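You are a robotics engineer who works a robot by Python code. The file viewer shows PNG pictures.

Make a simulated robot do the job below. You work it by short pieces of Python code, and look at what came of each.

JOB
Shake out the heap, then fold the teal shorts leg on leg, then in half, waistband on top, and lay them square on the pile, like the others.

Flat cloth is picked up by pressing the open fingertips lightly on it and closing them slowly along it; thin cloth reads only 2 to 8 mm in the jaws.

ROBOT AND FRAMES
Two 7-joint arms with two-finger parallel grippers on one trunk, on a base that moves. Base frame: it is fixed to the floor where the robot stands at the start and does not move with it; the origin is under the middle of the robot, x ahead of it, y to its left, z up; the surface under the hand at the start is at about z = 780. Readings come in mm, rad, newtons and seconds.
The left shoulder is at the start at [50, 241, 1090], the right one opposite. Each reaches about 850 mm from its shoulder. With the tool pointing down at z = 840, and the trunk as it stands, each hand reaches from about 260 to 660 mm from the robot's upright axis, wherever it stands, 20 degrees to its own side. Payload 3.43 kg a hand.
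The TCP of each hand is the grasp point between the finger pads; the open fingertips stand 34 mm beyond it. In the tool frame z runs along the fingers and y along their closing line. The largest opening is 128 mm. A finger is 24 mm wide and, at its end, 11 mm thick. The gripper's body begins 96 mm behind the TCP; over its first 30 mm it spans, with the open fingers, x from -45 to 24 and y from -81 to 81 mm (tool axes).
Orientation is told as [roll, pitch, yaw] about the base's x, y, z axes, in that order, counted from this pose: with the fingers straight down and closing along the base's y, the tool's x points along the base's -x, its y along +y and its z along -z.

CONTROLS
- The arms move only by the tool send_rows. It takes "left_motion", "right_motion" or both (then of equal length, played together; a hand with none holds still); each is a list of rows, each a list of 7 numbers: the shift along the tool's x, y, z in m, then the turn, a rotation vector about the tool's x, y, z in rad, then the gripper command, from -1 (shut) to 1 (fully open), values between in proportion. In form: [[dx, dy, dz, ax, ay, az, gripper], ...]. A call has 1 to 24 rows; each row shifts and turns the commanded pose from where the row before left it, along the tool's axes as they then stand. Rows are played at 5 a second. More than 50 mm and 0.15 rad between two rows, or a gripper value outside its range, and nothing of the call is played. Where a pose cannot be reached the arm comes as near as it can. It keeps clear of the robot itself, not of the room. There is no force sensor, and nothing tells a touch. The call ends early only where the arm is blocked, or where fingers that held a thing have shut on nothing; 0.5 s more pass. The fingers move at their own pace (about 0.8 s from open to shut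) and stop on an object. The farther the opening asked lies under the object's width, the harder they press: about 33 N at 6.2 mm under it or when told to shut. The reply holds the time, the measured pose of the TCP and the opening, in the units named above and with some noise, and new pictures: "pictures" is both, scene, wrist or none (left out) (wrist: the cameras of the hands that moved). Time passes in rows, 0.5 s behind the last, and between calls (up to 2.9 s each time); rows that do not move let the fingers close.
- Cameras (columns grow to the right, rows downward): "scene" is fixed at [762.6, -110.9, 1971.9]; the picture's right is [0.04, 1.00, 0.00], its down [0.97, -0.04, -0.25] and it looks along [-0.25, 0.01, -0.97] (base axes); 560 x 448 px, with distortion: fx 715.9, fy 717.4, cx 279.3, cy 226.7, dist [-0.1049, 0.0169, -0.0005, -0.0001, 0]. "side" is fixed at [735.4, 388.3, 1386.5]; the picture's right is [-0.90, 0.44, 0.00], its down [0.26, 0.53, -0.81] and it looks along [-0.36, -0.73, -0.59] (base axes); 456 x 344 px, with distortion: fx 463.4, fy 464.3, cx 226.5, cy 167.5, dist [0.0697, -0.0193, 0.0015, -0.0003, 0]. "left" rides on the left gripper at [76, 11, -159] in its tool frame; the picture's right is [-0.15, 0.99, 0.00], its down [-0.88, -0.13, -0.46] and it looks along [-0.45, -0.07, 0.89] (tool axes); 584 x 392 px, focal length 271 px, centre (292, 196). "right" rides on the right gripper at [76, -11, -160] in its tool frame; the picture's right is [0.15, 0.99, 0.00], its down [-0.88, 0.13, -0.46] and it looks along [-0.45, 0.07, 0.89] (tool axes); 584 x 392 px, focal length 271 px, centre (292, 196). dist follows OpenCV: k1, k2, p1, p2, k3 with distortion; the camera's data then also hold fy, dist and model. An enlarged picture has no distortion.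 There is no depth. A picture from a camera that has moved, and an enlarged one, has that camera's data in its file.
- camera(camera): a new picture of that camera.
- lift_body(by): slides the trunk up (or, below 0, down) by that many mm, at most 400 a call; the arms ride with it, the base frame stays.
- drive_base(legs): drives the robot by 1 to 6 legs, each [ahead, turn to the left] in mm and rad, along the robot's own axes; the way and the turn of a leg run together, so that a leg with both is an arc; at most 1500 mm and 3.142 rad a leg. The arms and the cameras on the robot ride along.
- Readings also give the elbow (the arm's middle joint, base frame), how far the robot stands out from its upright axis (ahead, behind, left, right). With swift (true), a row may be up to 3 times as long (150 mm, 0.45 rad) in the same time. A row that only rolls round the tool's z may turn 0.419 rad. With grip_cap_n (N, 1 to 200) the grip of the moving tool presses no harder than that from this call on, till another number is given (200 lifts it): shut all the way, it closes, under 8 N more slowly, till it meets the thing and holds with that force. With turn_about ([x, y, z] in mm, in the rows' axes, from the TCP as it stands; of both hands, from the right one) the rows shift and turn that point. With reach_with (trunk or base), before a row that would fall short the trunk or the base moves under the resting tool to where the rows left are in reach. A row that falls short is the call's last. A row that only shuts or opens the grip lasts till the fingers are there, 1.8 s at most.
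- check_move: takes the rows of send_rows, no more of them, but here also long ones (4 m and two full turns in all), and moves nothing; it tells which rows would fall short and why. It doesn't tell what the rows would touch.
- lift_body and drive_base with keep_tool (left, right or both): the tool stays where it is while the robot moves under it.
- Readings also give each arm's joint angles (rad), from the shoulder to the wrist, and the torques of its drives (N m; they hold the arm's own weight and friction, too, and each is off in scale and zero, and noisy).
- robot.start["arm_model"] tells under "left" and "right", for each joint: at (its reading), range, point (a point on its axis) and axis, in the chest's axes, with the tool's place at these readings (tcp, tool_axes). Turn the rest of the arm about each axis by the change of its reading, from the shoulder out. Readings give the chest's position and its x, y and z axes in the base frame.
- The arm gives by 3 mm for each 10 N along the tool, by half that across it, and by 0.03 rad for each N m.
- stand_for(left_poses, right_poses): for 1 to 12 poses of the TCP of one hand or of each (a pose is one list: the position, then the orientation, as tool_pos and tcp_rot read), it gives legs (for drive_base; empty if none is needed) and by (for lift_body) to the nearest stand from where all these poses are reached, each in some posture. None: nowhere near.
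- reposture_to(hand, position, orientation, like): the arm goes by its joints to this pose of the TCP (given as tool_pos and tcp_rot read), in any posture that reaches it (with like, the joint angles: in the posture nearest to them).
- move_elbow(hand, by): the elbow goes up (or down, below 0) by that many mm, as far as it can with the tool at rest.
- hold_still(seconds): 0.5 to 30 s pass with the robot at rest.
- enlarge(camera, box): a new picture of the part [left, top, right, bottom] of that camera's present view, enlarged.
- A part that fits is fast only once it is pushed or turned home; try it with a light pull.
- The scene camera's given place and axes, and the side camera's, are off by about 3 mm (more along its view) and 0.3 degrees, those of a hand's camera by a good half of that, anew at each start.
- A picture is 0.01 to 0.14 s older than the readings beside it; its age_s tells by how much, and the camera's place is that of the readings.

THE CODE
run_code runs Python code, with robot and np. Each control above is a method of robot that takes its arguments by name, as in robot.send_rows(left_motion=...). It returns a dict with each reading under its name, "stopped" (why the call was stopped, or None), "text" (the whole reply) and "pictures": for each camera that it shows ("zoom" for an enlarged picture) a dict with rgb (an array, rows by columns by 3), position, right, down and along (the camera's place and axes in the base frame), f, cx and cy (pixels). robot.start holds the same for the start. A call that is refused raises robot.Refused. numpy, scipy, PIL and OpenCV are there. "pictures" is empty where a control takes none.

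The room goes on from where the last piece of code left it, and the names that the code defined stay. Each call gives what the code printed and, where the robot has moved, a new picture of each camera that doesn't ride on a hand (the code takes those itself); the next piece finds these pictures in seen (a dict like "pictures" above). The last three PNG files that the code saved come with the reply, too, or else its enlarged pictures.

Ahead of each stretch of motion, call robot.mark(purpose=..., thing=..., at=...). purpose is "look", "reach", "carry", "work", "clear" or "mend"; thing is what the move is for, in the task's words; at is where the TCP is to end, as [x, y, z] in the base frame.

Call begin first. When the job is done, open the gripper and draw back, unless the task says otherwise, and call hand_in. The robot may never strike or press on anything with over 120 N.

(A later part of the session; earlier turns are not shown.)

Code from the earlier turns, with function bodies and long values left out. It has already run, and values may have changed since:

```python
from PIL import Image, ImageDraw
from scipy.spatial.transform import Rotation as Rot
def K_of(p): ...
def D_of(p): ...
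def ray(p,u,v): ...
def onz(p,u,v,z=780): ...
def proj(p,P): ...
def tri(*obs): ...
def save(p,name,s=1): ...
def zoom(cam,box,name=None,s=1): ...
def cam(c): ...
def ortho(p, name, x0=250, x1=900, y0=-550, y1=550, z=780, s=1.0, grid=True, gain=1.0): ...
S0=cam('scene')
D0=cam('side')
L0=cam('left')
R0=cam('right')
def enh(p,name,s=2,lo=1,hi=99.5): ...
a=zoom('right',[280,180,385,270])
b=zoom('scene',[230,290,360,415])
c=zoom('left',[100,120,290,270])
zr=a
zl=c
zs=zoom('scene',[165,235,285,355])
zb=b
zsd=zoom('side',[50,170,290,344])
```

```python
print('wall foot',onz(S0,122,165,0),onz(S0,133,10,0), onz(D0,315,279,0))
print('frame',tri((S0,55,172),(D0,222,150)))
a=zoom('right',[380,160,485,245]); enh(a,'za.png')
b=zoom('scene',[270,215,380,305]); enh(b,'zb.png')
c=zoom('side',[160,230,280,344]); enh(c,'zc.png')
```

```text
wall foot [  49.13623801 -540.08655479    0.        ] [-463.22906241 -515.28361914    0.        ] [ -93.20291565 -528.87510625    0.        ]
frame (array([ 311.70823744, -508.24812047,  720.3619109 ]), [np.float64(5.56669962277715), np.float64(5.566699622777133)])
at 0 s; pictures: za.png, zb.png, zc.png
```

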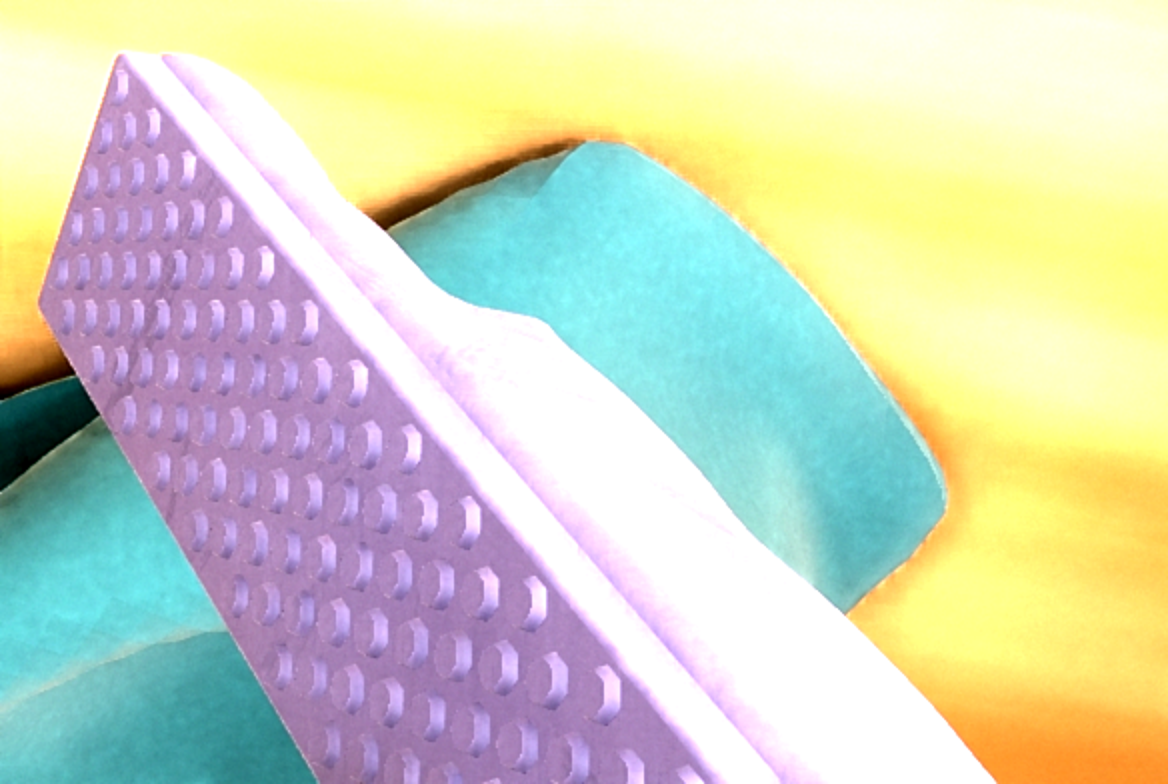

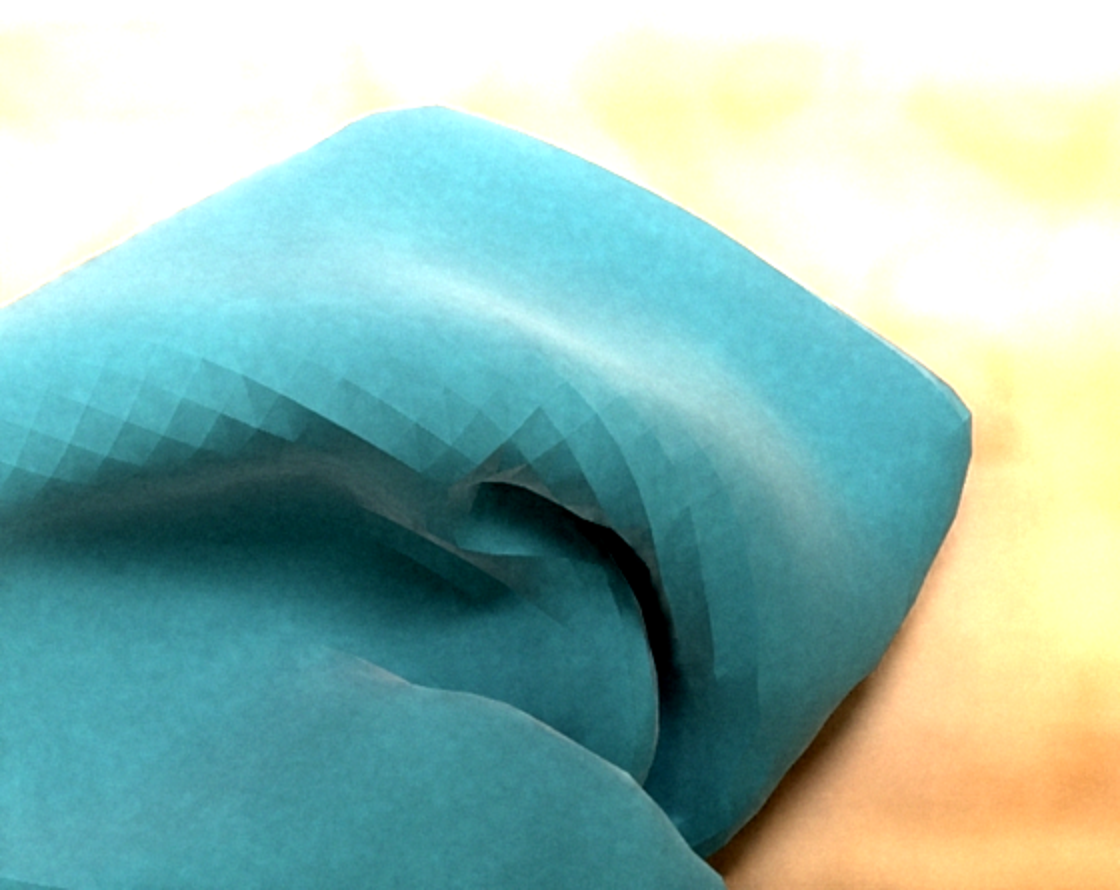

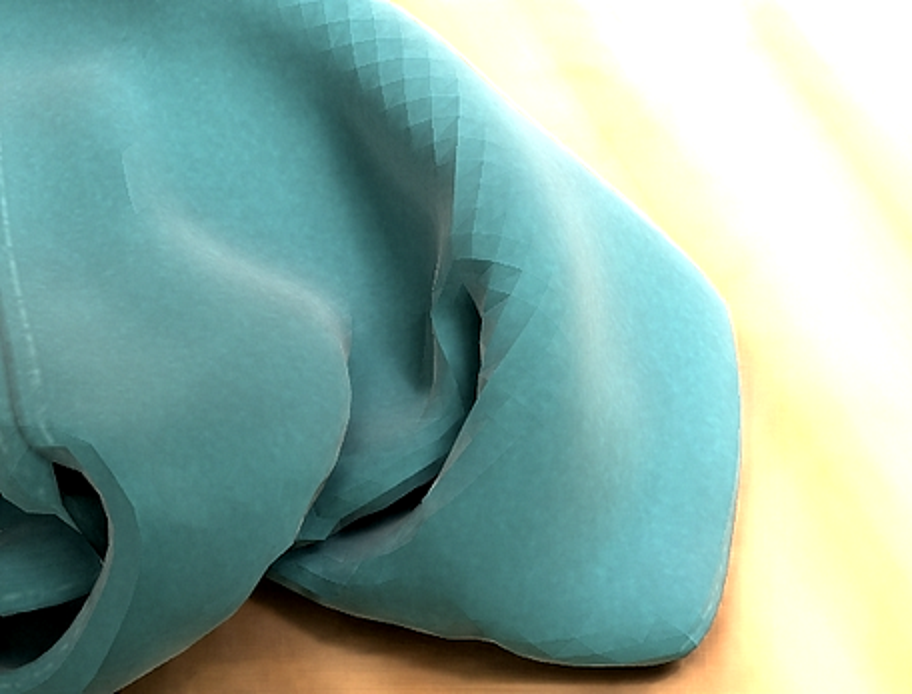

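```python
R0m=np.diag([-1.,1,-1])
def rpy2R(r): return Rot.from_euler('xyz',r).as_matrix()@R0m
def R2rpy(R): return Rot.from_matrix(R@R0m).as_euler('xyz')
def rv(v): return Rot.from_rotvec(np.array(v,float)).as_matrix()
def Rx(d): return rv([np.radians(d),0,0])
def Ry(d): return rv([0,np.radians(d),0])
def Rz(d): return rv([0,0,np.radians(d)])
def ori(yaw=0,tilt=0,az=0):
    # fingers lean by tilt (deg) toward azimuth az; yaw of the closing line before leaning
    ax=np.array([np.sin(np.radians(az)),-np.cos(np.radians(az)),0])
    return rv(ax*np.radians(tilt))@Rz(yaw)@R0m
AM=robot.start['arm_model']
def fk(h,q):
    m=AM[h]; R=np.eye(3); t=np.zeros(3); pts=[];axs=[]
    for i in range(7):
        p=np.array(m['point'][i]); a=np.array(m['axis'][i]); a=a/np.linalg.norm(a)
        pts.append(R@p+t); axs.append(R@a)
        Ri=rv(a*(q[i]-m['at'][i])); t=t+R@(p-Ri@p); R=R@Ri
    return R@np.array(m['tcp'])+t, R@np.array(m['tool_axes']).T, np.array(pts), np.array(axs)
from scipy.optimize import least_squares
def chestT(b):  # b = x,y,heading(rad),z
    return np.array([b[0],b[1],b[3]]), rv([0,0,b[2]])
def ik(h,P,R,b,q0,elb=None,w=0.5):
    c,C=chestT(b); Pl=C.T@(np.array(P)-c); Rl=C.T@R
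    lo,hi=np.array(AM[h]['range']).T; lo=lo+.03; hi=hi-.03
    q0=np.clip(q0,lo+1e-3,hi-1e-3)
    def f(q):
        p,r,pts,_=fk(h,q)
        e=[p-Pl,300*Rot.from_matrix(r@Rl.T).as_rotvec(),w*(q-q0)]
        if elb is not None: e.append(0.02*(C@pts[3]+c-np.array(elb)))
        return np.concatenate(e)
    s=least_squares(f,q0,bounds=(lo,hi))
    p,r,pts,_=fk(h,s.x)
    return s.x,np.linalg.norm(s.fun[:6]),C@pts[3]+c,C@pts[5]+c
ST=dict(robot.start); CMD={}; GR={'left':1.,'right':1.}
def meas(h): return np.array(ST[h+'_tool_pos'],float),rpy2R(ST[h+'_tcp_rot'])
def sync(hs=('left','right')):
    for h in hs: CMD[h]=meas(h)
sync()
def base(): 
    b=ST['robot x, y, heading']; return [b[0],b[1],b[2],ST['chest position'][2]]
def upd(r,show=True):
    ST.update({k:v for k,v in r.items() if k!='pictures'})
    if show:
        print('t',ST['clock'],'stopped',r.get('stopped'),'base',np.round(base(),3),'out',ST['stands out'])
        for h in('left','right'):
            print(' ',h,ST[h+'_tool_pos'],ST[h+'_tcp_rot'],'open',ST[h+'_opening'],'elb',ST[h+'_elbow'],'q',np.round(ST[h+'_joint angles'],2))
    return r
def g_of(mm): return float(np.clip(mm/64-1,-1,1))
def to_rows(h,poses,start=None):
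    P,R=start or CMD[h]; rows=[]
    for p,r,g in poses:
        rows.append(list(R.T@(np.array(p)-P)/1000)+list(Rot.from_matrix(R.T@r).as_rotvec())+[float(g)])
        P,R=np.array(p,float),r
    return [[float(x) for x in row] for row in rows]
Pg=np.array([555,-225,900.]); Rg=ori(-78)
print(robot.check_move(right_motion=to_rows('right',[(Pg,Rg,0),(Pg-[0,0,68],Rg,0)]))['text'])
print(robot.check_move(right_motion=to_rows('right',[([500,-150,1300],ori(-90,45),0),([800,-350,1290],ori(-90,80),0)]))['text'])
print('chest',tri((S0,262,33),(D0,397,165)), onz(S0,327,40,800), onz(S0,327,40,900))
for b in ([0,0,0,1090],[83,56,0.6,1090],[83,56,0,1090]):
    print(b,ik('right',Pg,Rg,b,np.array([2.2,0.5,1.7,1.4,0.6,1.7,-1.5])))
```

```text
right hand would fall short: row 1, 2 (row 1: joint 1, 2 at its end (1 is at the shoulder); short by 12.0 mm and 0.07 rad; another posture of the arm reaches the last pose; with reach_with the robot looks for a place from which the rows are in reach)
right hand would fall short: row 1, 2 (row 1: joint 2 at its end (1 is at the shoulder); short by 17.0 mm and 0.087 rad; another posture of the arm reaches the last pose; with reach_with the robot looks for a place from which the rows are in reach)
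chest (array([ 133.29935602, -111.7764758 ,  872.63844467]), [np.float64(2.583560177231073), np.float64(2.5835601772311736)]) [113.92135134   4.90076445 800.        ] [169.27408184  -4.98068997 900.        ]
[0, 0, 0, 1090] (array([ 2.14111321, -0.37143   ,  2.53563   ,  1.21754307,  0.77411316,
        1.22557497, -2.19734772]), np.float64(17.677950617412083), array([ 305.48118627, -139.37087309, 1234.30440034]), array([ 571.20217727, -240.60231965, 1136.74199353]))
[83, 56, 0.6, 1090] (array([ 2.82120148,  0.2221208 ,  2.17293252,  2.17977572,  0.24732438,
        0.61430031, -2.36237289]), np.float64(0.0029792179528936023), array([ 394.64397094, -125.31002586, 1369.90733099]), array([ 555.01319944, -225.03246654, 1136.00083088]))
[83, 56, 0, 1090] (array([ 2.32977843, -0.37143   ,  2.53563   ,  1.67278581,  0.82578964,
        1.06248087, -2.51002007]), np.float64(18.6750746809227), array([ 356.88378933,  -83.37087309, 1279.65876033]), array([ 564.72009224, -246.69701256, 1136.47228191]))
at 0 s; pictures: scene, side
```

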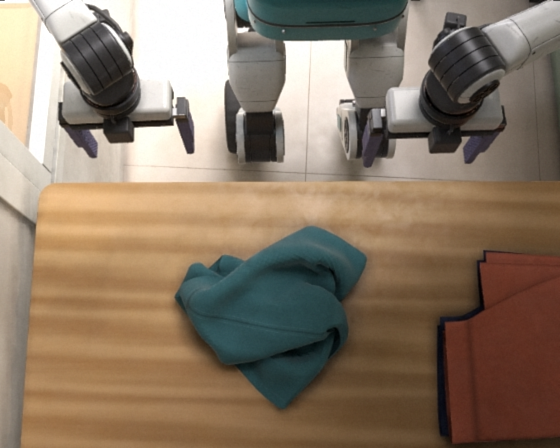

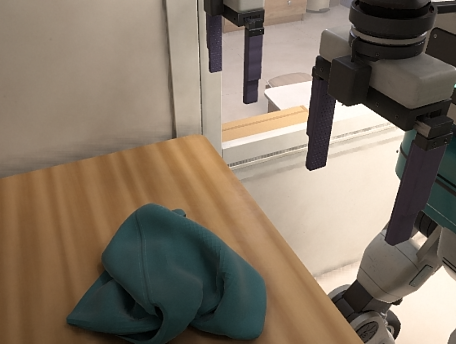

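```python
def plane(p,a,b):
    o,d1=ray(p,*a);_,d2=ray(p,*b);n=np.cross(d1,d2);n/=np.linalg.norm(n);return n,n@o
n1,c1=plane(L0,(915/2,0),(905/2,100/2)); n2,c2=plane(R0,(1168/2,85/2),(1045/2,265/2))
for x in(-200,0,200):
    print(x,np.linalg.solve([n1[1:],n2[1:]],[c1-n1[0]*x,c2-n2[0]*x]))
print(onz(S0,552,30,0),onz(S0,559,110,0))
zoom('left',[400,0,584,110],'za.png',1.5)
zoom('right',[440,0,584,160],'zb.png',1.5)
qr0=np.array([2.3,0.5,-1.9,1.4,-0.7,1.7,-1.5])
for b in ([80,100,0.9,1090],[80,100,0,1090],[80,100,-0.15,1090]):
  for P,R in((Pg,Rg),(Pg-[0,0,68],Rg)):
    print(b,[np.round(v,2) for v in ik('right',P,R,b,qr0)])
```

```text
-200 [599.57694988 276.79828103]
0 [642.13021672 198.21280781]
200 [684.68348355 119.62733459]
[-342.41506507  794.52479185    0.        ] [-71.15481989 773.69909091   0.        ]
[80, 100, 0.9, 1090] [array([ 1.85,  2.54, -1.41,  2.08, -1.62,  1.98, -1.36]), np.float64(10.69), array([ 305.02, -314.58, 1025.68]), array([ 567.47, -220.63, 1138.22])]
[80, 100, 0.9, 1090] [array([-0.03,  2.54, -1.6 ,  2.12,  0.12,  0.42, -2.58]), np.float64(0.24), array([ 455.36, -125.43, 1333.28]), array([ 555.14, -225.14, 1067.8 ])]
[80, 100, 0, 1090] [array([ 2.18,  0.91, -2.27,  1.69, -1.23,  1.35, -1.17]), np.float64(0.0), array([ 302.52, -377.32, 1194.63]), array([ 555.02, -225.06, 1136.  ])]
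[80, 100, 0, 1090] [array([ 2.05,  0.9 , -2.31,  1.7 , -1.31,  1.2 , -1.15]), np.float64(0.0), array([ 316.55, -375.47, 1172.32]), array([ 555.02, -225.06, 1068.  ])]
[80, 100, -0.15, 1090] [array([ 2.09,  0.65, -2.22,  1.52, -1.13,  1.3 , -1.26]), np.float64(0.0), array([ 292.65, -353.6 , 1206.81]), array([ 555.02, -225.06, 1136.  ])]
[80, 100, -0.15, 1090] [array([ 1.97,  0.64, -2.26,  1.52, -1.2 ,  1.17, -1.24]), np.float64(0.0), array([ 306.84, -353.22, 1179.16]), array([ 555.02, -225.06, 1068.  ])]
at 0 s; pictures: za.png, zb.png
```

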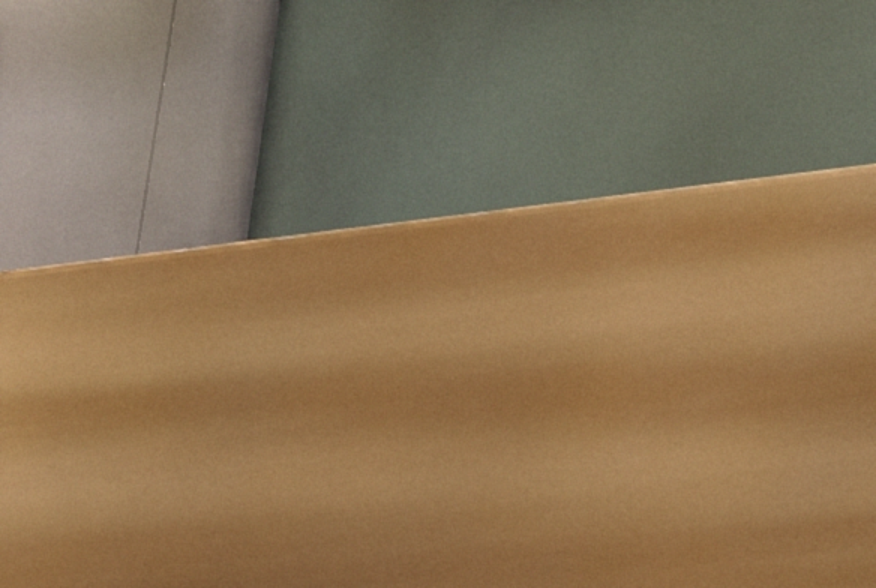

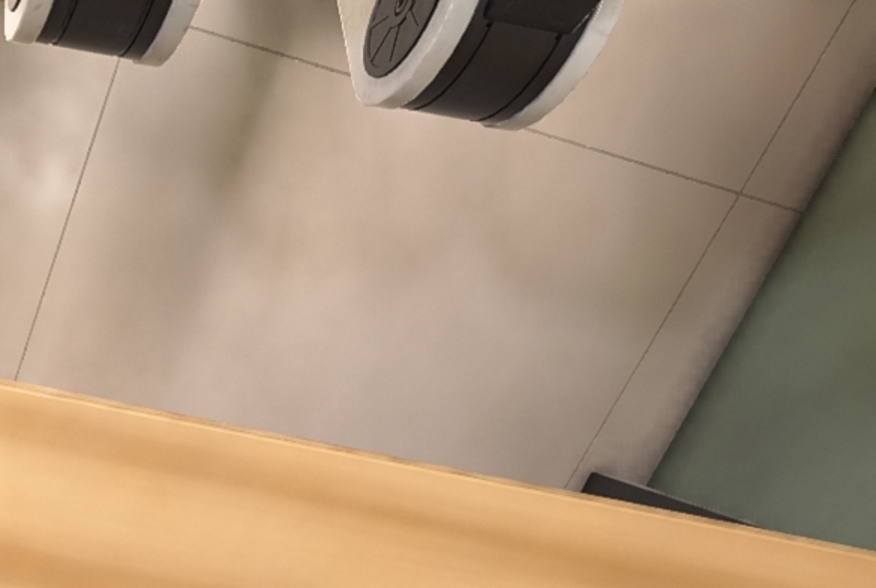

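```python
robot.mark(purpose='reach',thing='waistband of the teal shorts',at=[553,-222,832])
r=upd(robot.drive_base(legs=[[0,0.95],[142,0],[0,-0.92]]))
sync()
Pg=np.array([553,-222,925.]); Rg=ori(-78)
q,e,el,wr=ik('right',Pg,Rg,base(),np.array([2.3,0.7,-2.4,1.6,-0.9,1.35,-1.3]))
print(q,e,el)
b=base(); c,C=chestT(b)
qa=np.array(ST['right_joint angles'])
for s in np.linspace(0,1,11):
    p,R_,pts,_=fk('right',qa+(q-qa)*s); print(round(s,1),np.round(C@p+c),np.round(C@pts[3]+c),np.round(C@pts[5]+c))
```

```text
t 6.2 stopped None base [8.3600e+01 1.1180e+02 2.2000e-02 1.0903e+03] out [480.0, 280.0, 410.0, 520.0]
  left [512.5, 214.9, 1084.1] [0.0, 0.0, 0.023] open 128.0 elb [357.0, 467.0, 1268.0] q [ 2.23  0.41 -1.74  1.52 -0.97  1.71 -2.04]
  right [476.8, -170.9, 1045.4] [0.0, 0.0, 0.023] open 128.0 elb [225.0, -334.0, 1304.0] q [-0.29  2.37  0.53  1.88 -0.82  1.45 -2.54]
[ 2.41609879  0.87505851 -2.52699751  1.71044739 -1.08882494  1.29162631
 -1.24411637] 0.0006562263473231598 [ 293.8582928  -355.41444369 1234.66666266]
0.0 [ 477. -173. 1046.] [ 226. -336. 1304.] [ 477. -173. 1282.]
0.1 [ 471. -249. 1052.] [ 168. -372. 1280.] [ 451. -272. 1286.]
0.2 [ 459. -299. 1034.] [ 128. -402. 1237.] [ 423. -351. 1261.]
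0.3 [ 455. -315.  998.] [ 112. -423. 1185.] [ 411. -400. 1214.]
0.4 [ 464. -299.  959.] [ 122. -435. 1136.] [ 420. -414. 1161.]
0.5 [ 480. -261.  928.] [ 152. -438. 1099.] [ 449. -397. 1118.]
0.6 [ 498. -213.  907.] [ 195. -434. 1084.] [ 486. -357. 1094.]
0.7 [ 512. -174.  895.] [ 241. -422. 1093.] [ 518. -306. 1091.]
0.8 [ 523. -156.  891.] [ 278. -404. 1125.] [ 541. -259. 1103.]
0.9 [ 537. -172.  897.] [ 298. -381. 1175.] [ 552. -229. 1126.]
1.0 [ 553. -222.  925.] [ 294. -355. 1235.] [ 553. -222. 1161.]
at 6 s; pictures: scene, side
```

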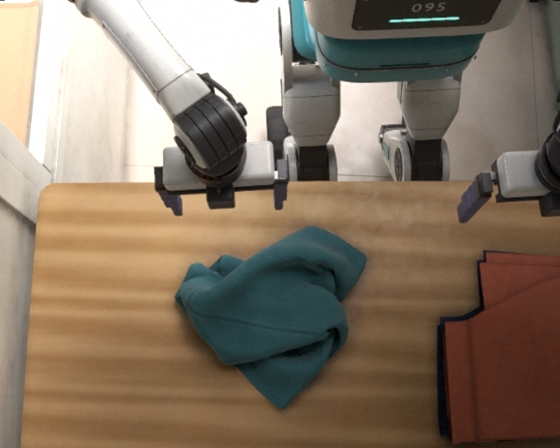

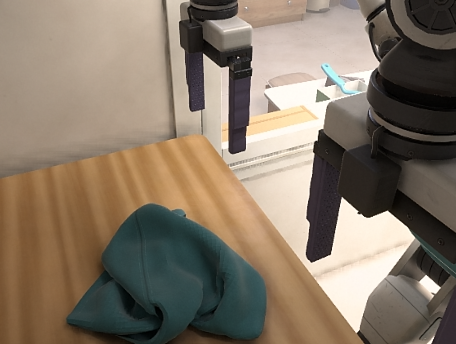

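```python
R1=cam('right'); L1=cam('left')
save(R1,'r.png',2); save(L1,'l.png',2)
zr1=zoom('right',[170,110,380,260]); enh(zr1,'za.png')
```

```text
at 6 s; pictures: r.png, l.png, za.png
```

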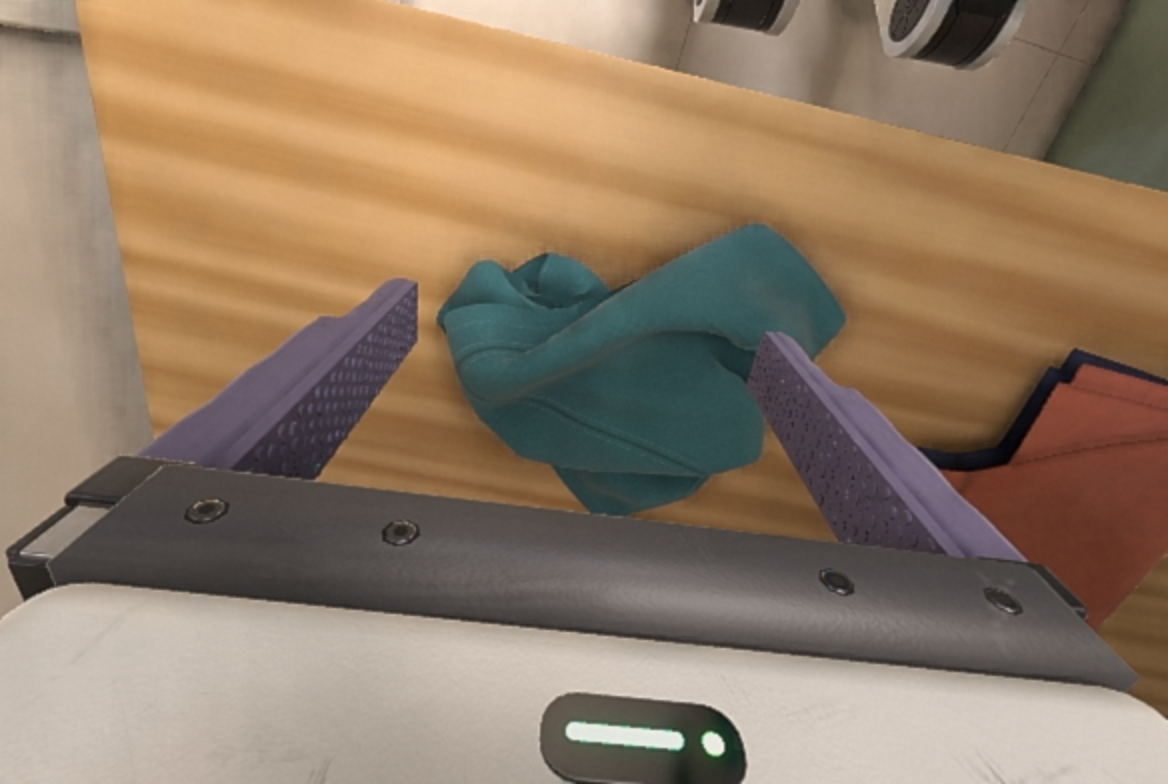

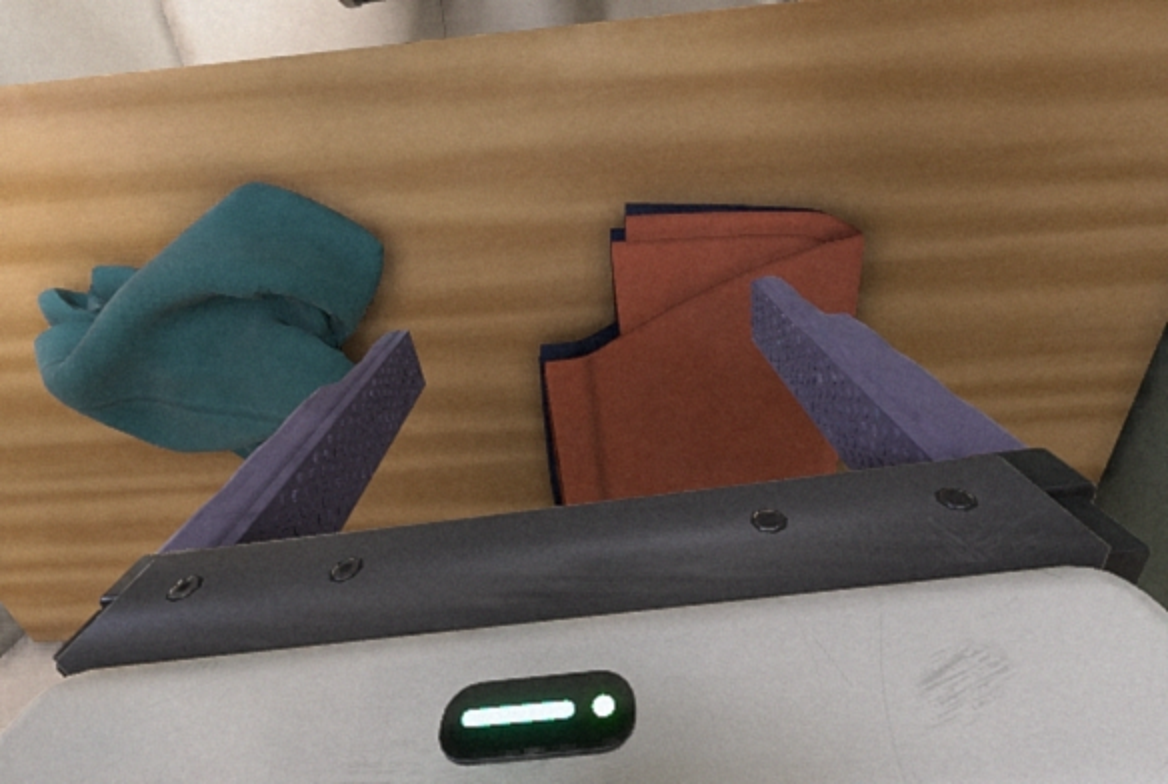

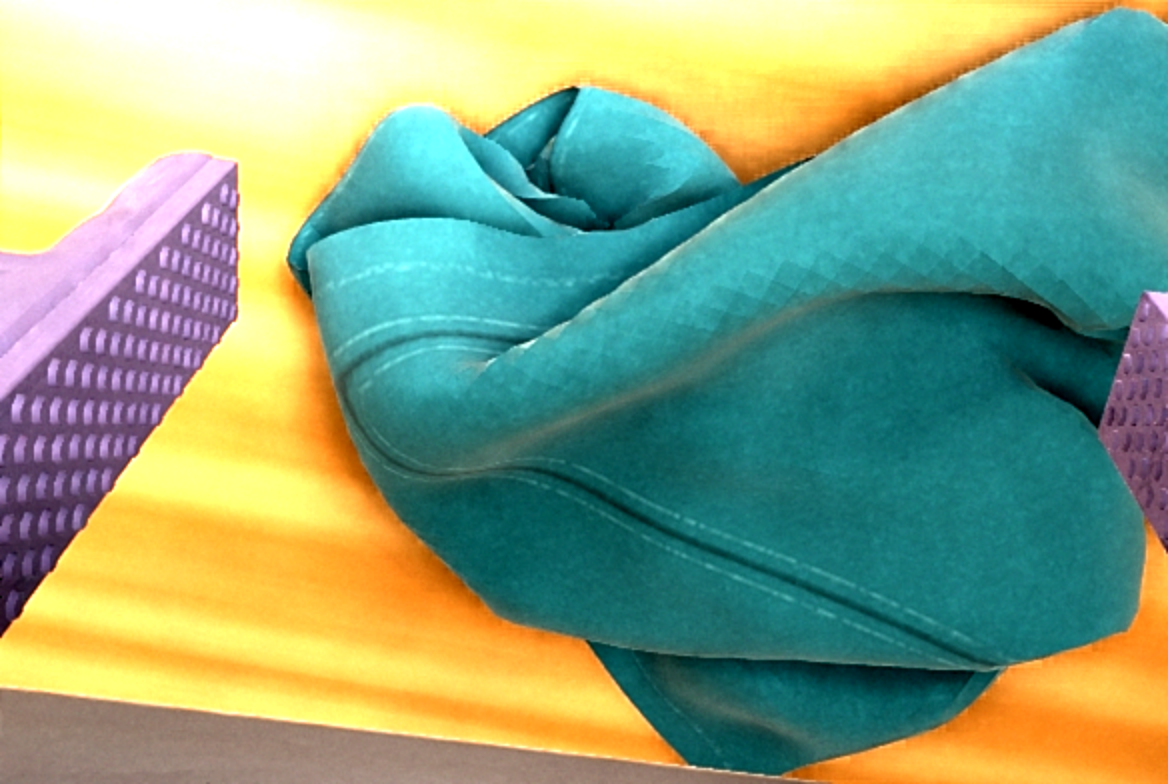

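```python
print('far corner',onz(L1,33/2,640/2), 'left edge',onz(L1,1165/2,325/2),onz(L1,1100/2,485/2))
zl1=zoom('left',[255,85,445,260],'zl.png',2)
ortho(L1,'o.png',x0=450,x1=850,y0=100,y1=520,z=797,s=2)
def curve_tri(pa,pts,pb,poly):
    poly=np.array(poly,float); out=[]
    dense=np.concatenate([np.linspace(poly[i],poly[i+1],30) for i in range(len(poly)-1)])
    for u,v in pts:
        best=min(((tri((pa,u,v),(pb,*w)),) for w in dense),key=lambda t:t[0][1][0])[0]
        out.append(best[0]); print(np.round(best[0]),round(best[1][0],2))
    return out
print('T',tri((zr1,343/2,378/2),(zr,300/2,540/2)), tri((zr1,343/2,378/2),(zs,283/2,520/2)))
print('wb',tri((zr1,308/2,250/2),(zr,240/2,338/2)), tri((zr1,308/2,250/2),(zs,223/2,400/2)))
curve_tri(zs,np.array([(300,328),(360,308),(420,300),(480,305),(540,312)])/2,zr1,np.array([(308,250),(350,228),(410,217),(480,224),(545,237),(620,230),(680,208),(740,184)])/2)
```

```text
far corner [ 933.01830796 -535.3030742   780.        ] left edge [669.02994257 725.15865479 780.        ] [848.32402969 721.56122939 780.        ]
T (array([ 583.52834076, -249.84013871,  832.51563818]), [np.float64(1.108730940430401), np.float64(1.1087309404305266)]) (array([ 590.26207992, -252.300209  ,  816.53423457]), [np.float64(0.34393544345493526), np.float64(0.3439354434549499)])
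wb (array([ 554.82016056, -266.25385914,  809.11306008]), [np.float64(0.4534287886499642), np.float64(0.45342878865003805)]) (array([ 559.48812638, -268.48665396,  796.0217439 ]), [np.float64(0.19537246571799277), np.float64(0.19537246571790598)])
[ 545. -250.  804.] 0.01
[ 541. -237.  803.] 0.14
[ 540. -223.  804.] 0.16
[ 541. -210.  801.] 0.01
[ 543. -197.  797.] 0.16
at 6 s; pictures: zl.png, o.png
```

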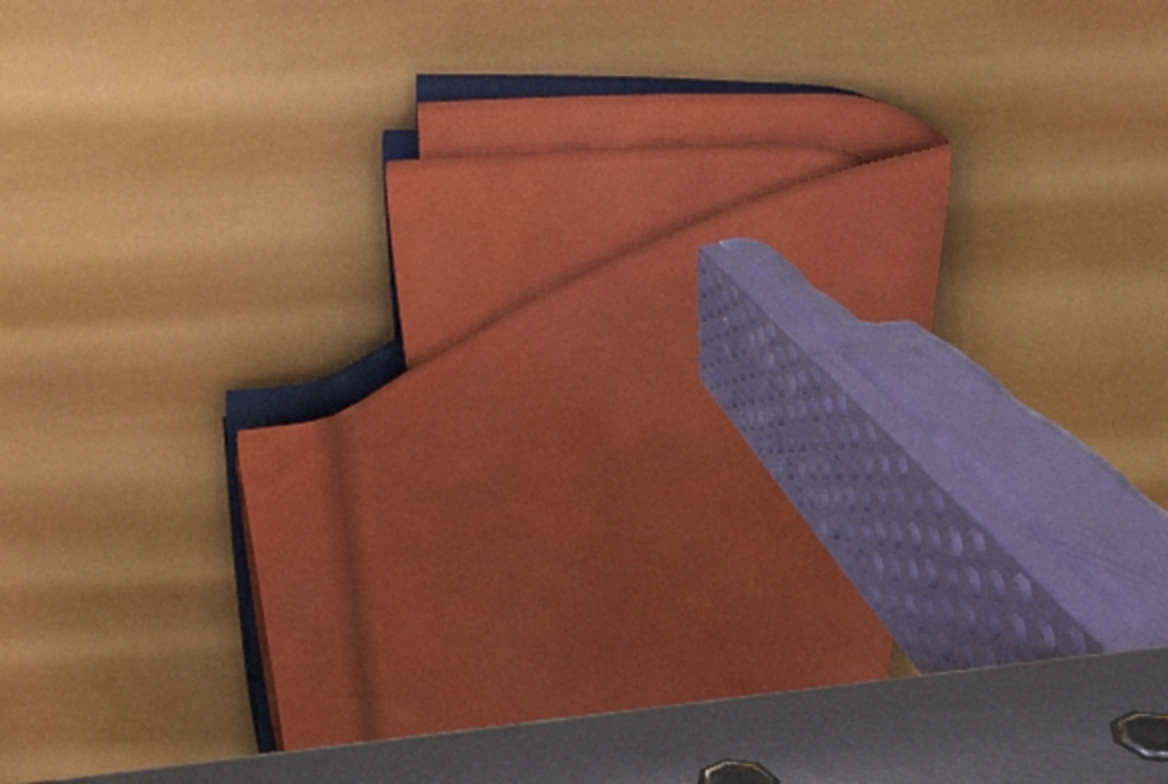

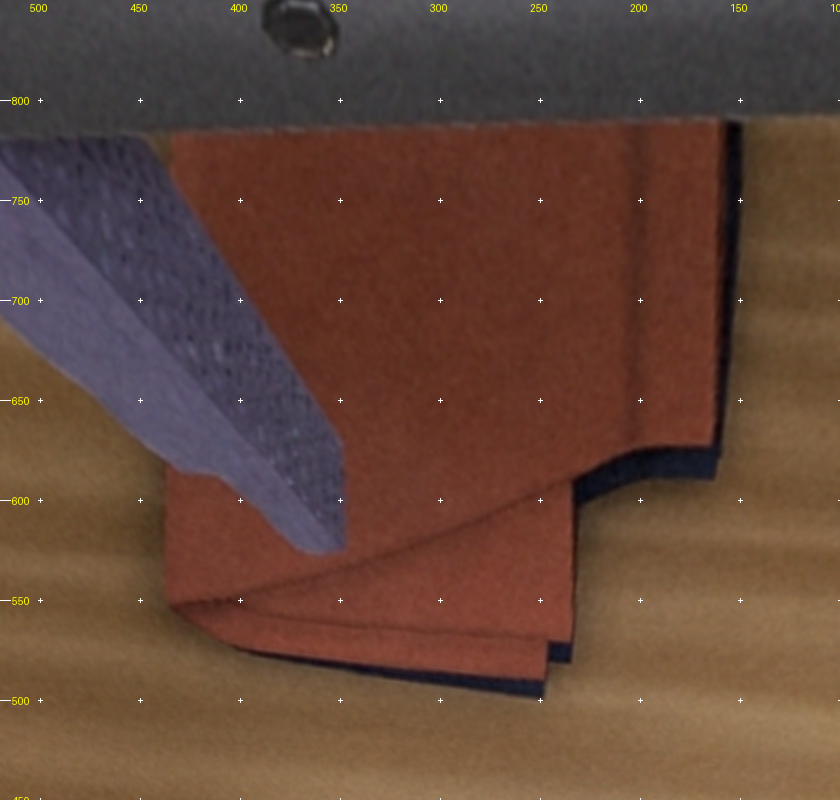

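```python
Rg=ori(-82,10,0); G1=np.array([550,-236,831.])
Pg=G1-Rg[:,2]*140
q,e,el,wr=ik('right',Pg,Rg,base(),np.array([2.4,0.87,-2.4,1.7,-1.0,1.3,-1.25]))
print(Pg,q,e,el)
robot.mark(purpose='reach',thing='waistband of the teal shorts',at=[float(v) for v in G1])
r=upd(robot.reposture_to(hand='right',position=[float(v) for v in Pg],orientation=[float(v) for v in R2rpy(Rg)],like=[float(v) for v in q]))
CMD['right']=(Pg,Rg)
R2=cam('right'); save(R2,'r.png',2)
```

```text
[ 525.68925513 -236.          968.87308542] [ 2.63526724  1.10476945 -2.50139804  1.9361352  -1.2686043   1.36263129
 -1.06617441] 0.0011082178636371838 [ 231.61679465 -397.79674318 1213.61132533]
t 12.0 stopped None base [8.3600e+01 1.1180e+02 2.1000e-02 1.0894e+03] out [520.0, 280.0, 410.0, 590.0]
  left [512.4, 214.5, 1084.2] [0.0, 0.0, 0.023] open 128.0 elb [357.0, 467.0, 1268.0] q [ 2.24  0.41 -1.74  1.52 -0.97  1.71 -2.05]
  right [526.1, -235.7, 968.9] [0.171, -0.024, -1.433] open 128.0 elb [234.0, -400.0, 1202.0] q [ 2.57  1.13 -2.42  1.93 -1.3   1.41 -1.06]
at 12 s; pictures: scene, side, r.png
```

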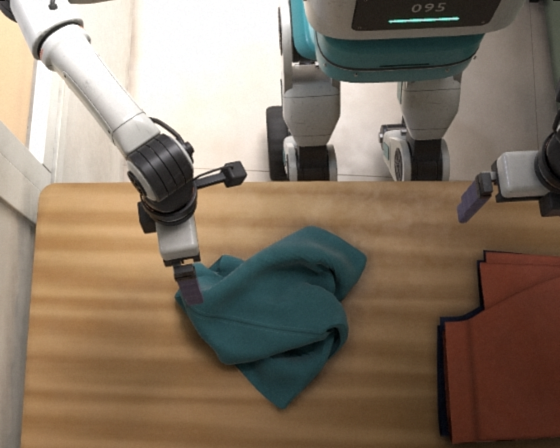

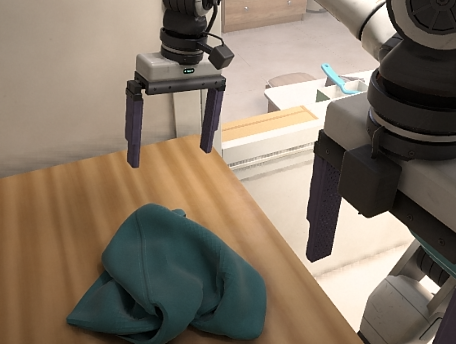

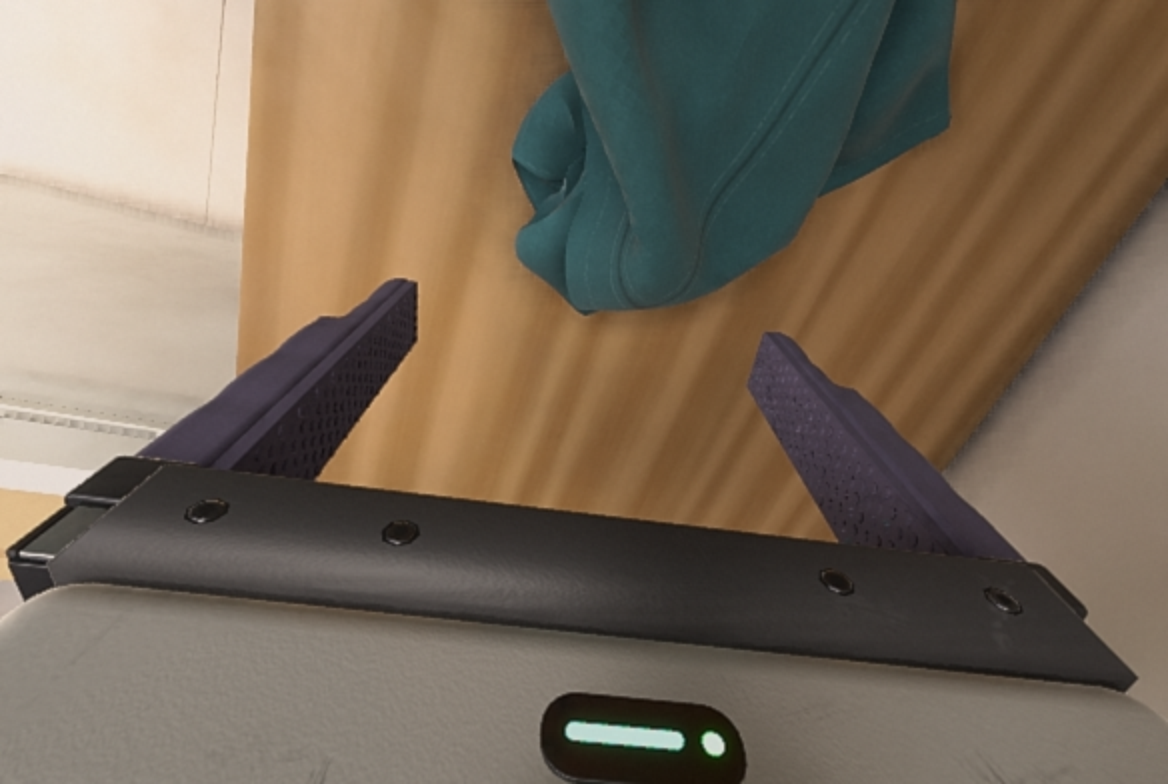

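```python
from scipy.interpolate import PchipInterpolator, CubicSpline
from scipy.spatial.transform import Slerp
def path(h,wps,n=None,v=42,w=0.13,ease=True,start=None,g0=None):
    """wps: list of (P,R,grip); smooth path from the commanded pose through them"""
    P0,R0_=start or CMD[h]; g0=GR[h] if g0 is None else g0
    Ps=np.array([P0]+[np.array(p,float) for p,_,_ in wps]); Rs=[R0_]+[r for _,r,_ in wps]; gs=[g0]+[g for _,_,g in wps]
    d=[max(np.linalg.norm(Ps[i+1]-Ps[i])/v,np.linalg.norm(Rot.from_matrix(Rs[i].T@Rs[i+1]).as_rotvec())/w,1e-3) for i in range(len(wps))]
    T=np.concatenate([[0],np.cumsum(d)])
    f=PchipInterpolator(T,Ps) if len(wps)>1 else (lambda t:P0+(Ps[1]-P0)*t/T[1])
    sl=Slerp(T,Rot.from_matrix(np.array(Rs)))
    fixed=n is not None
    if n is None: n=int(np.ceil(T[-1]))+(1 if ease else 0)
    while True:
        wt=np.ones(n)
        if ease and n>=3: wt[0]=wt[-1]=0.5
        ts=np.minimum(np.cumsum(wt)/wt.sum()*T[-1],T[-1])
        out=[(np.array(f(t)),sl(t).as_matrix(),float(np.interp(t,T,gs))) for t in ts]
        rows=np.array(to_rows(h,out,(P0,R0_)))
        if fixed or (np.linalg.norm(rows[:,:3],axis=1).max()<0.0495 and np.linalg.norm(rows[:,3:6],axis=1).max()<0.149): return out
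        n+=1
def play(left=None,right=None,show=True,check=True,**kw):
    d={h:p for h,p in(('left',left),('right',right)) if p}
    n=max(len(p) for p in d.values())
    for h in d: d[h]=list(d[h])+[d[h][-1]]*(n-len(d[h]))
    for i in range(0,n,24):
        a={h+'_motion':to_rows(h,p[i:i+24]) for h,p in d.items()}
        if check:
            t=robot.check_move(**a)['text']
            if 'fall short' in t and 'no row' not in t.lower(): print('CHECK:',t); return None
        r=robot.send_rows(**a,**kw)
        for h,p in d.items():
            e=p[min(i+23,n-1)]; CMD[h]=(np.array(e[0],float),e[1]); GR[h]=e[2]
        upd(r,show and (i+24>=n or r['stopped']))
        if r['stopped']: print(r['text']); sync(d.keys()); return r
    for h in d:
        e=meas(h)[0]-CMD[h][0]
        if np.linalg.norm(e)>2.5: print(h,'off by',np.round(e,1))
    return r
def both(lw,rw,**kw):
    n=max(len(path('left',lw,**kw)),len(path('right',rw,**kw)))
    return dict(left=path('left',lw,n=n,**kw),right=path('right',rw,n=n,**kw))
def chk(left=None,right=None):
    a={h+'_motion':to_rows(h,p) for h,p in(('left',left),('right',right)) if p}
    print(robot.check_move(**a)['text'])
def grip(h,o0,o1,n,P=None,R=None):
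    P=CMD[h][0] if P is None else P; R=CMD[h][1] if R is None else R
    return [(P,R,g_of(o)) for o in np.linspace(o0,o1,n+1)[1:]]
def tips(P,R,op):
    return [[np.array(P)+R@np.array([x,s*(op/2+t),34]) for x,t in((-12,0),(12,0),(12,11),(-12,11))] for s in(-1,1)]
def overlay(p,polys,name,s=2,col='red'):
    im=Image.fromarray(p['rgb']).resize((int(p['rgb'].shape[1]*s),int(p['rgb'].shape[0]*s)),Image.BICUBIC);d=ImageDraw.Draw(im)
    for poly in polys:
        uv=(proj(p,poly)+0.5)*s-0.5
        d.line([tuple(x) for x in uv]+[tuple(uv[0])],fill=col)
    im.save(name)
overlay(R2,tips(G1,Rg,54)+tips(*meas('right'),128),'r.png')
pa=path('right',[(G1-Rg[:,2]*55,Rg,g_of(54)),(G1,Rg,g_of(54))],v=30)
chk(right=pa); print(len(pa))
```

```text
every row is in reach
6
at 12 s; pictures: scene, side, r.png
```

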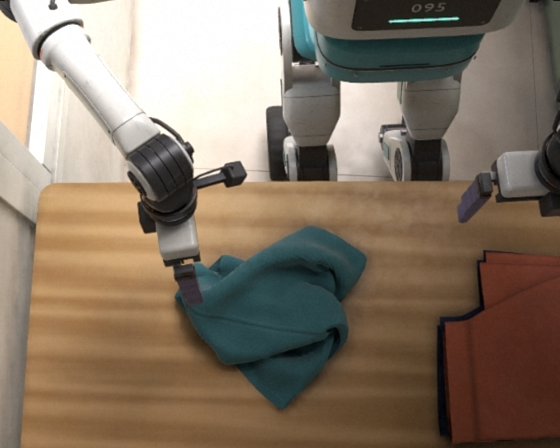

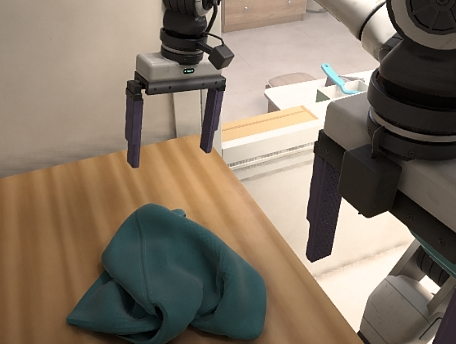

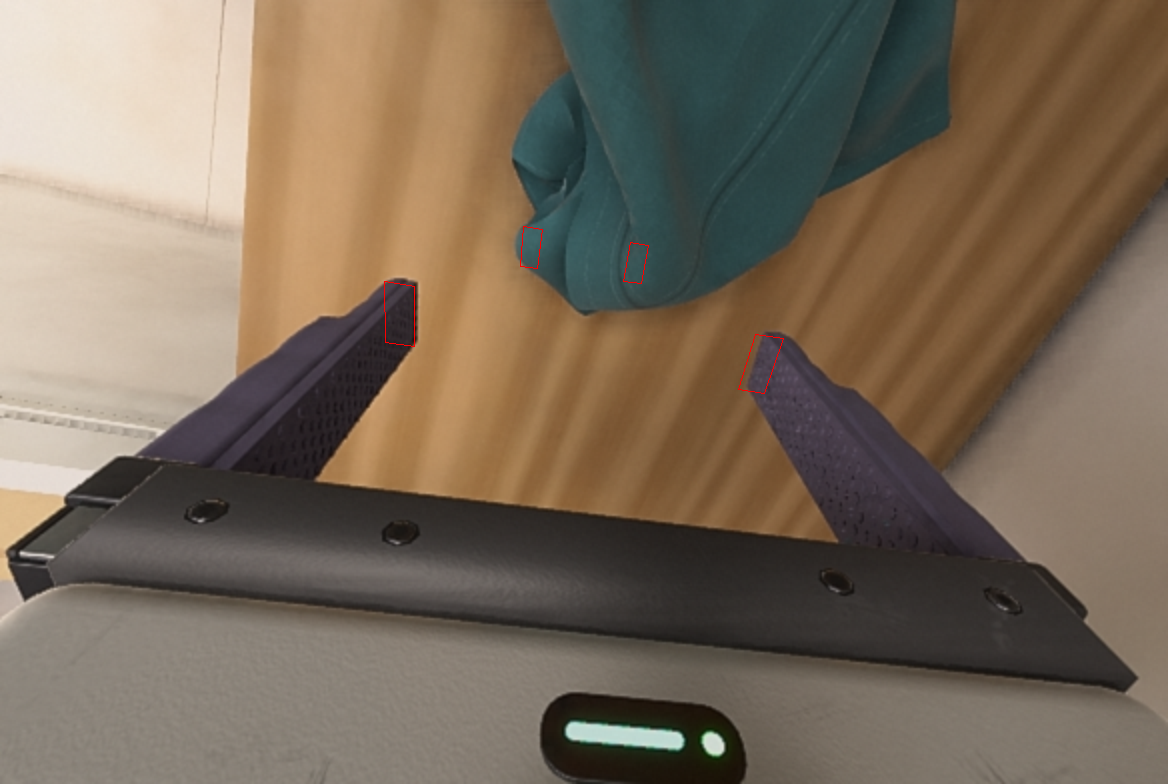

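```python
G1=np.array([554,-233,831.])
pa=path('right',[(G1-Rg[:,2]*55,Rg,g_of(54)),(G1,Rg,g_of(54))],v=30)
pa+=grip('right',54,0,6,G1,Rg)
r=play(right=pa)
R3=cam('right'); save(R3,'r.png',2)
```

```text
t 16.4 stopped None base [8.3600e+01 1.1180e+02 2.1000e-02 1.0894e+03] out [510.0, 280.0, 410.0, 590.0]
  left [512.3, 214.5, 1084.2] [0.0, 0.0, 0.023] open 128.0 elb [357.0, 467.0, 1268.0] q [ 2.24  0.41 -1.74  1.52 -0.97  1.71 -2.05]
  right [553.6, -233.2, 831.6] [0.173, -0.026, -1.433] open 3.6 elb [275.0, -402.0, 1136.0] q [ 2.    1.16 -2.17  1.89 -1.6   1.19 -0.99]
at 17 s; pictures: scene, side, r.png
```

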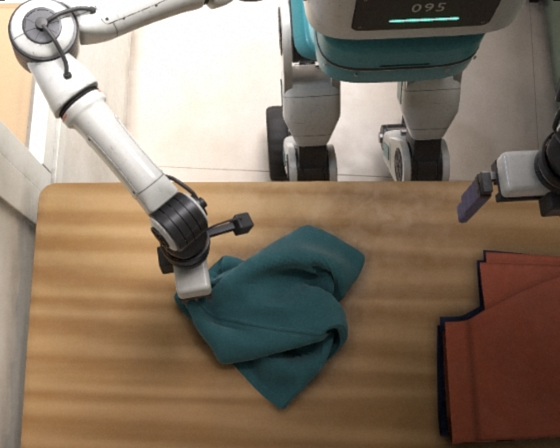

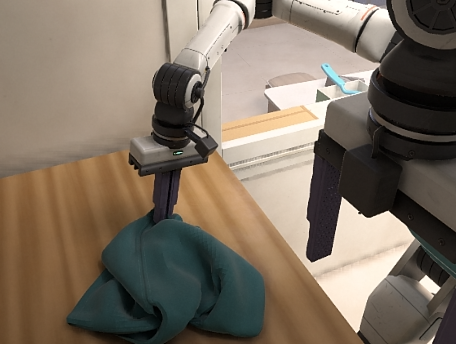

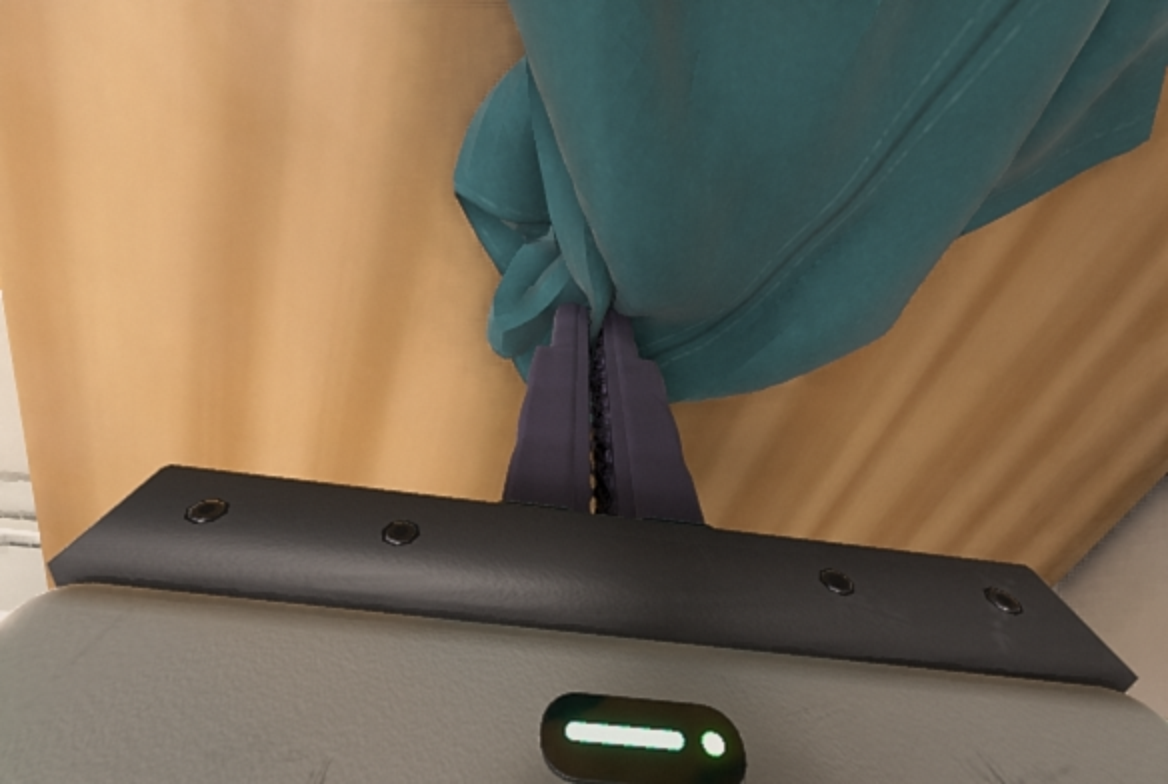

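```python
T1=np.array([570,-150,1320.]); RT=ori(-88,50,0)
robot.mark(purpose='work',thing='teal shorts: lift the heap open',at=[float(v) for v in T1])
pa=path('right',[([555,-222,950],ori(-83,16,0),-1),(T1,RT,-1)],v=40)
r=play(right=pa)
L2=cam('left'); save(L2,'l.png',2); R3=cam('right'); save(R3,'r.png',2)
```

```text
t 19.7 stopped None base [8.3600e+01 1.1180e+02 2.1000e-02 1.0912e+03] out [520.0, 280.0, 410.0, 520.0]
  left [512.6, 214.4, 1084.0] [0.0, 0.0, 0.023] open 128.0 elb [357.0, 467.0, 1269.0] q [ 2.24  0.41 -1.75  1.52 -0.97  1.7  -2.04]
  right [569.7, -150.0, 1320.9] [0.866, -0.03, -1.552] open 3.2 elb [251.0, -340.0, 1287.0] q [ 2.65  0.83 -1.7   1.58 -1.44  1.62 -0.85]
at 21 s; pictures: scene, side, l.png, r.png
```

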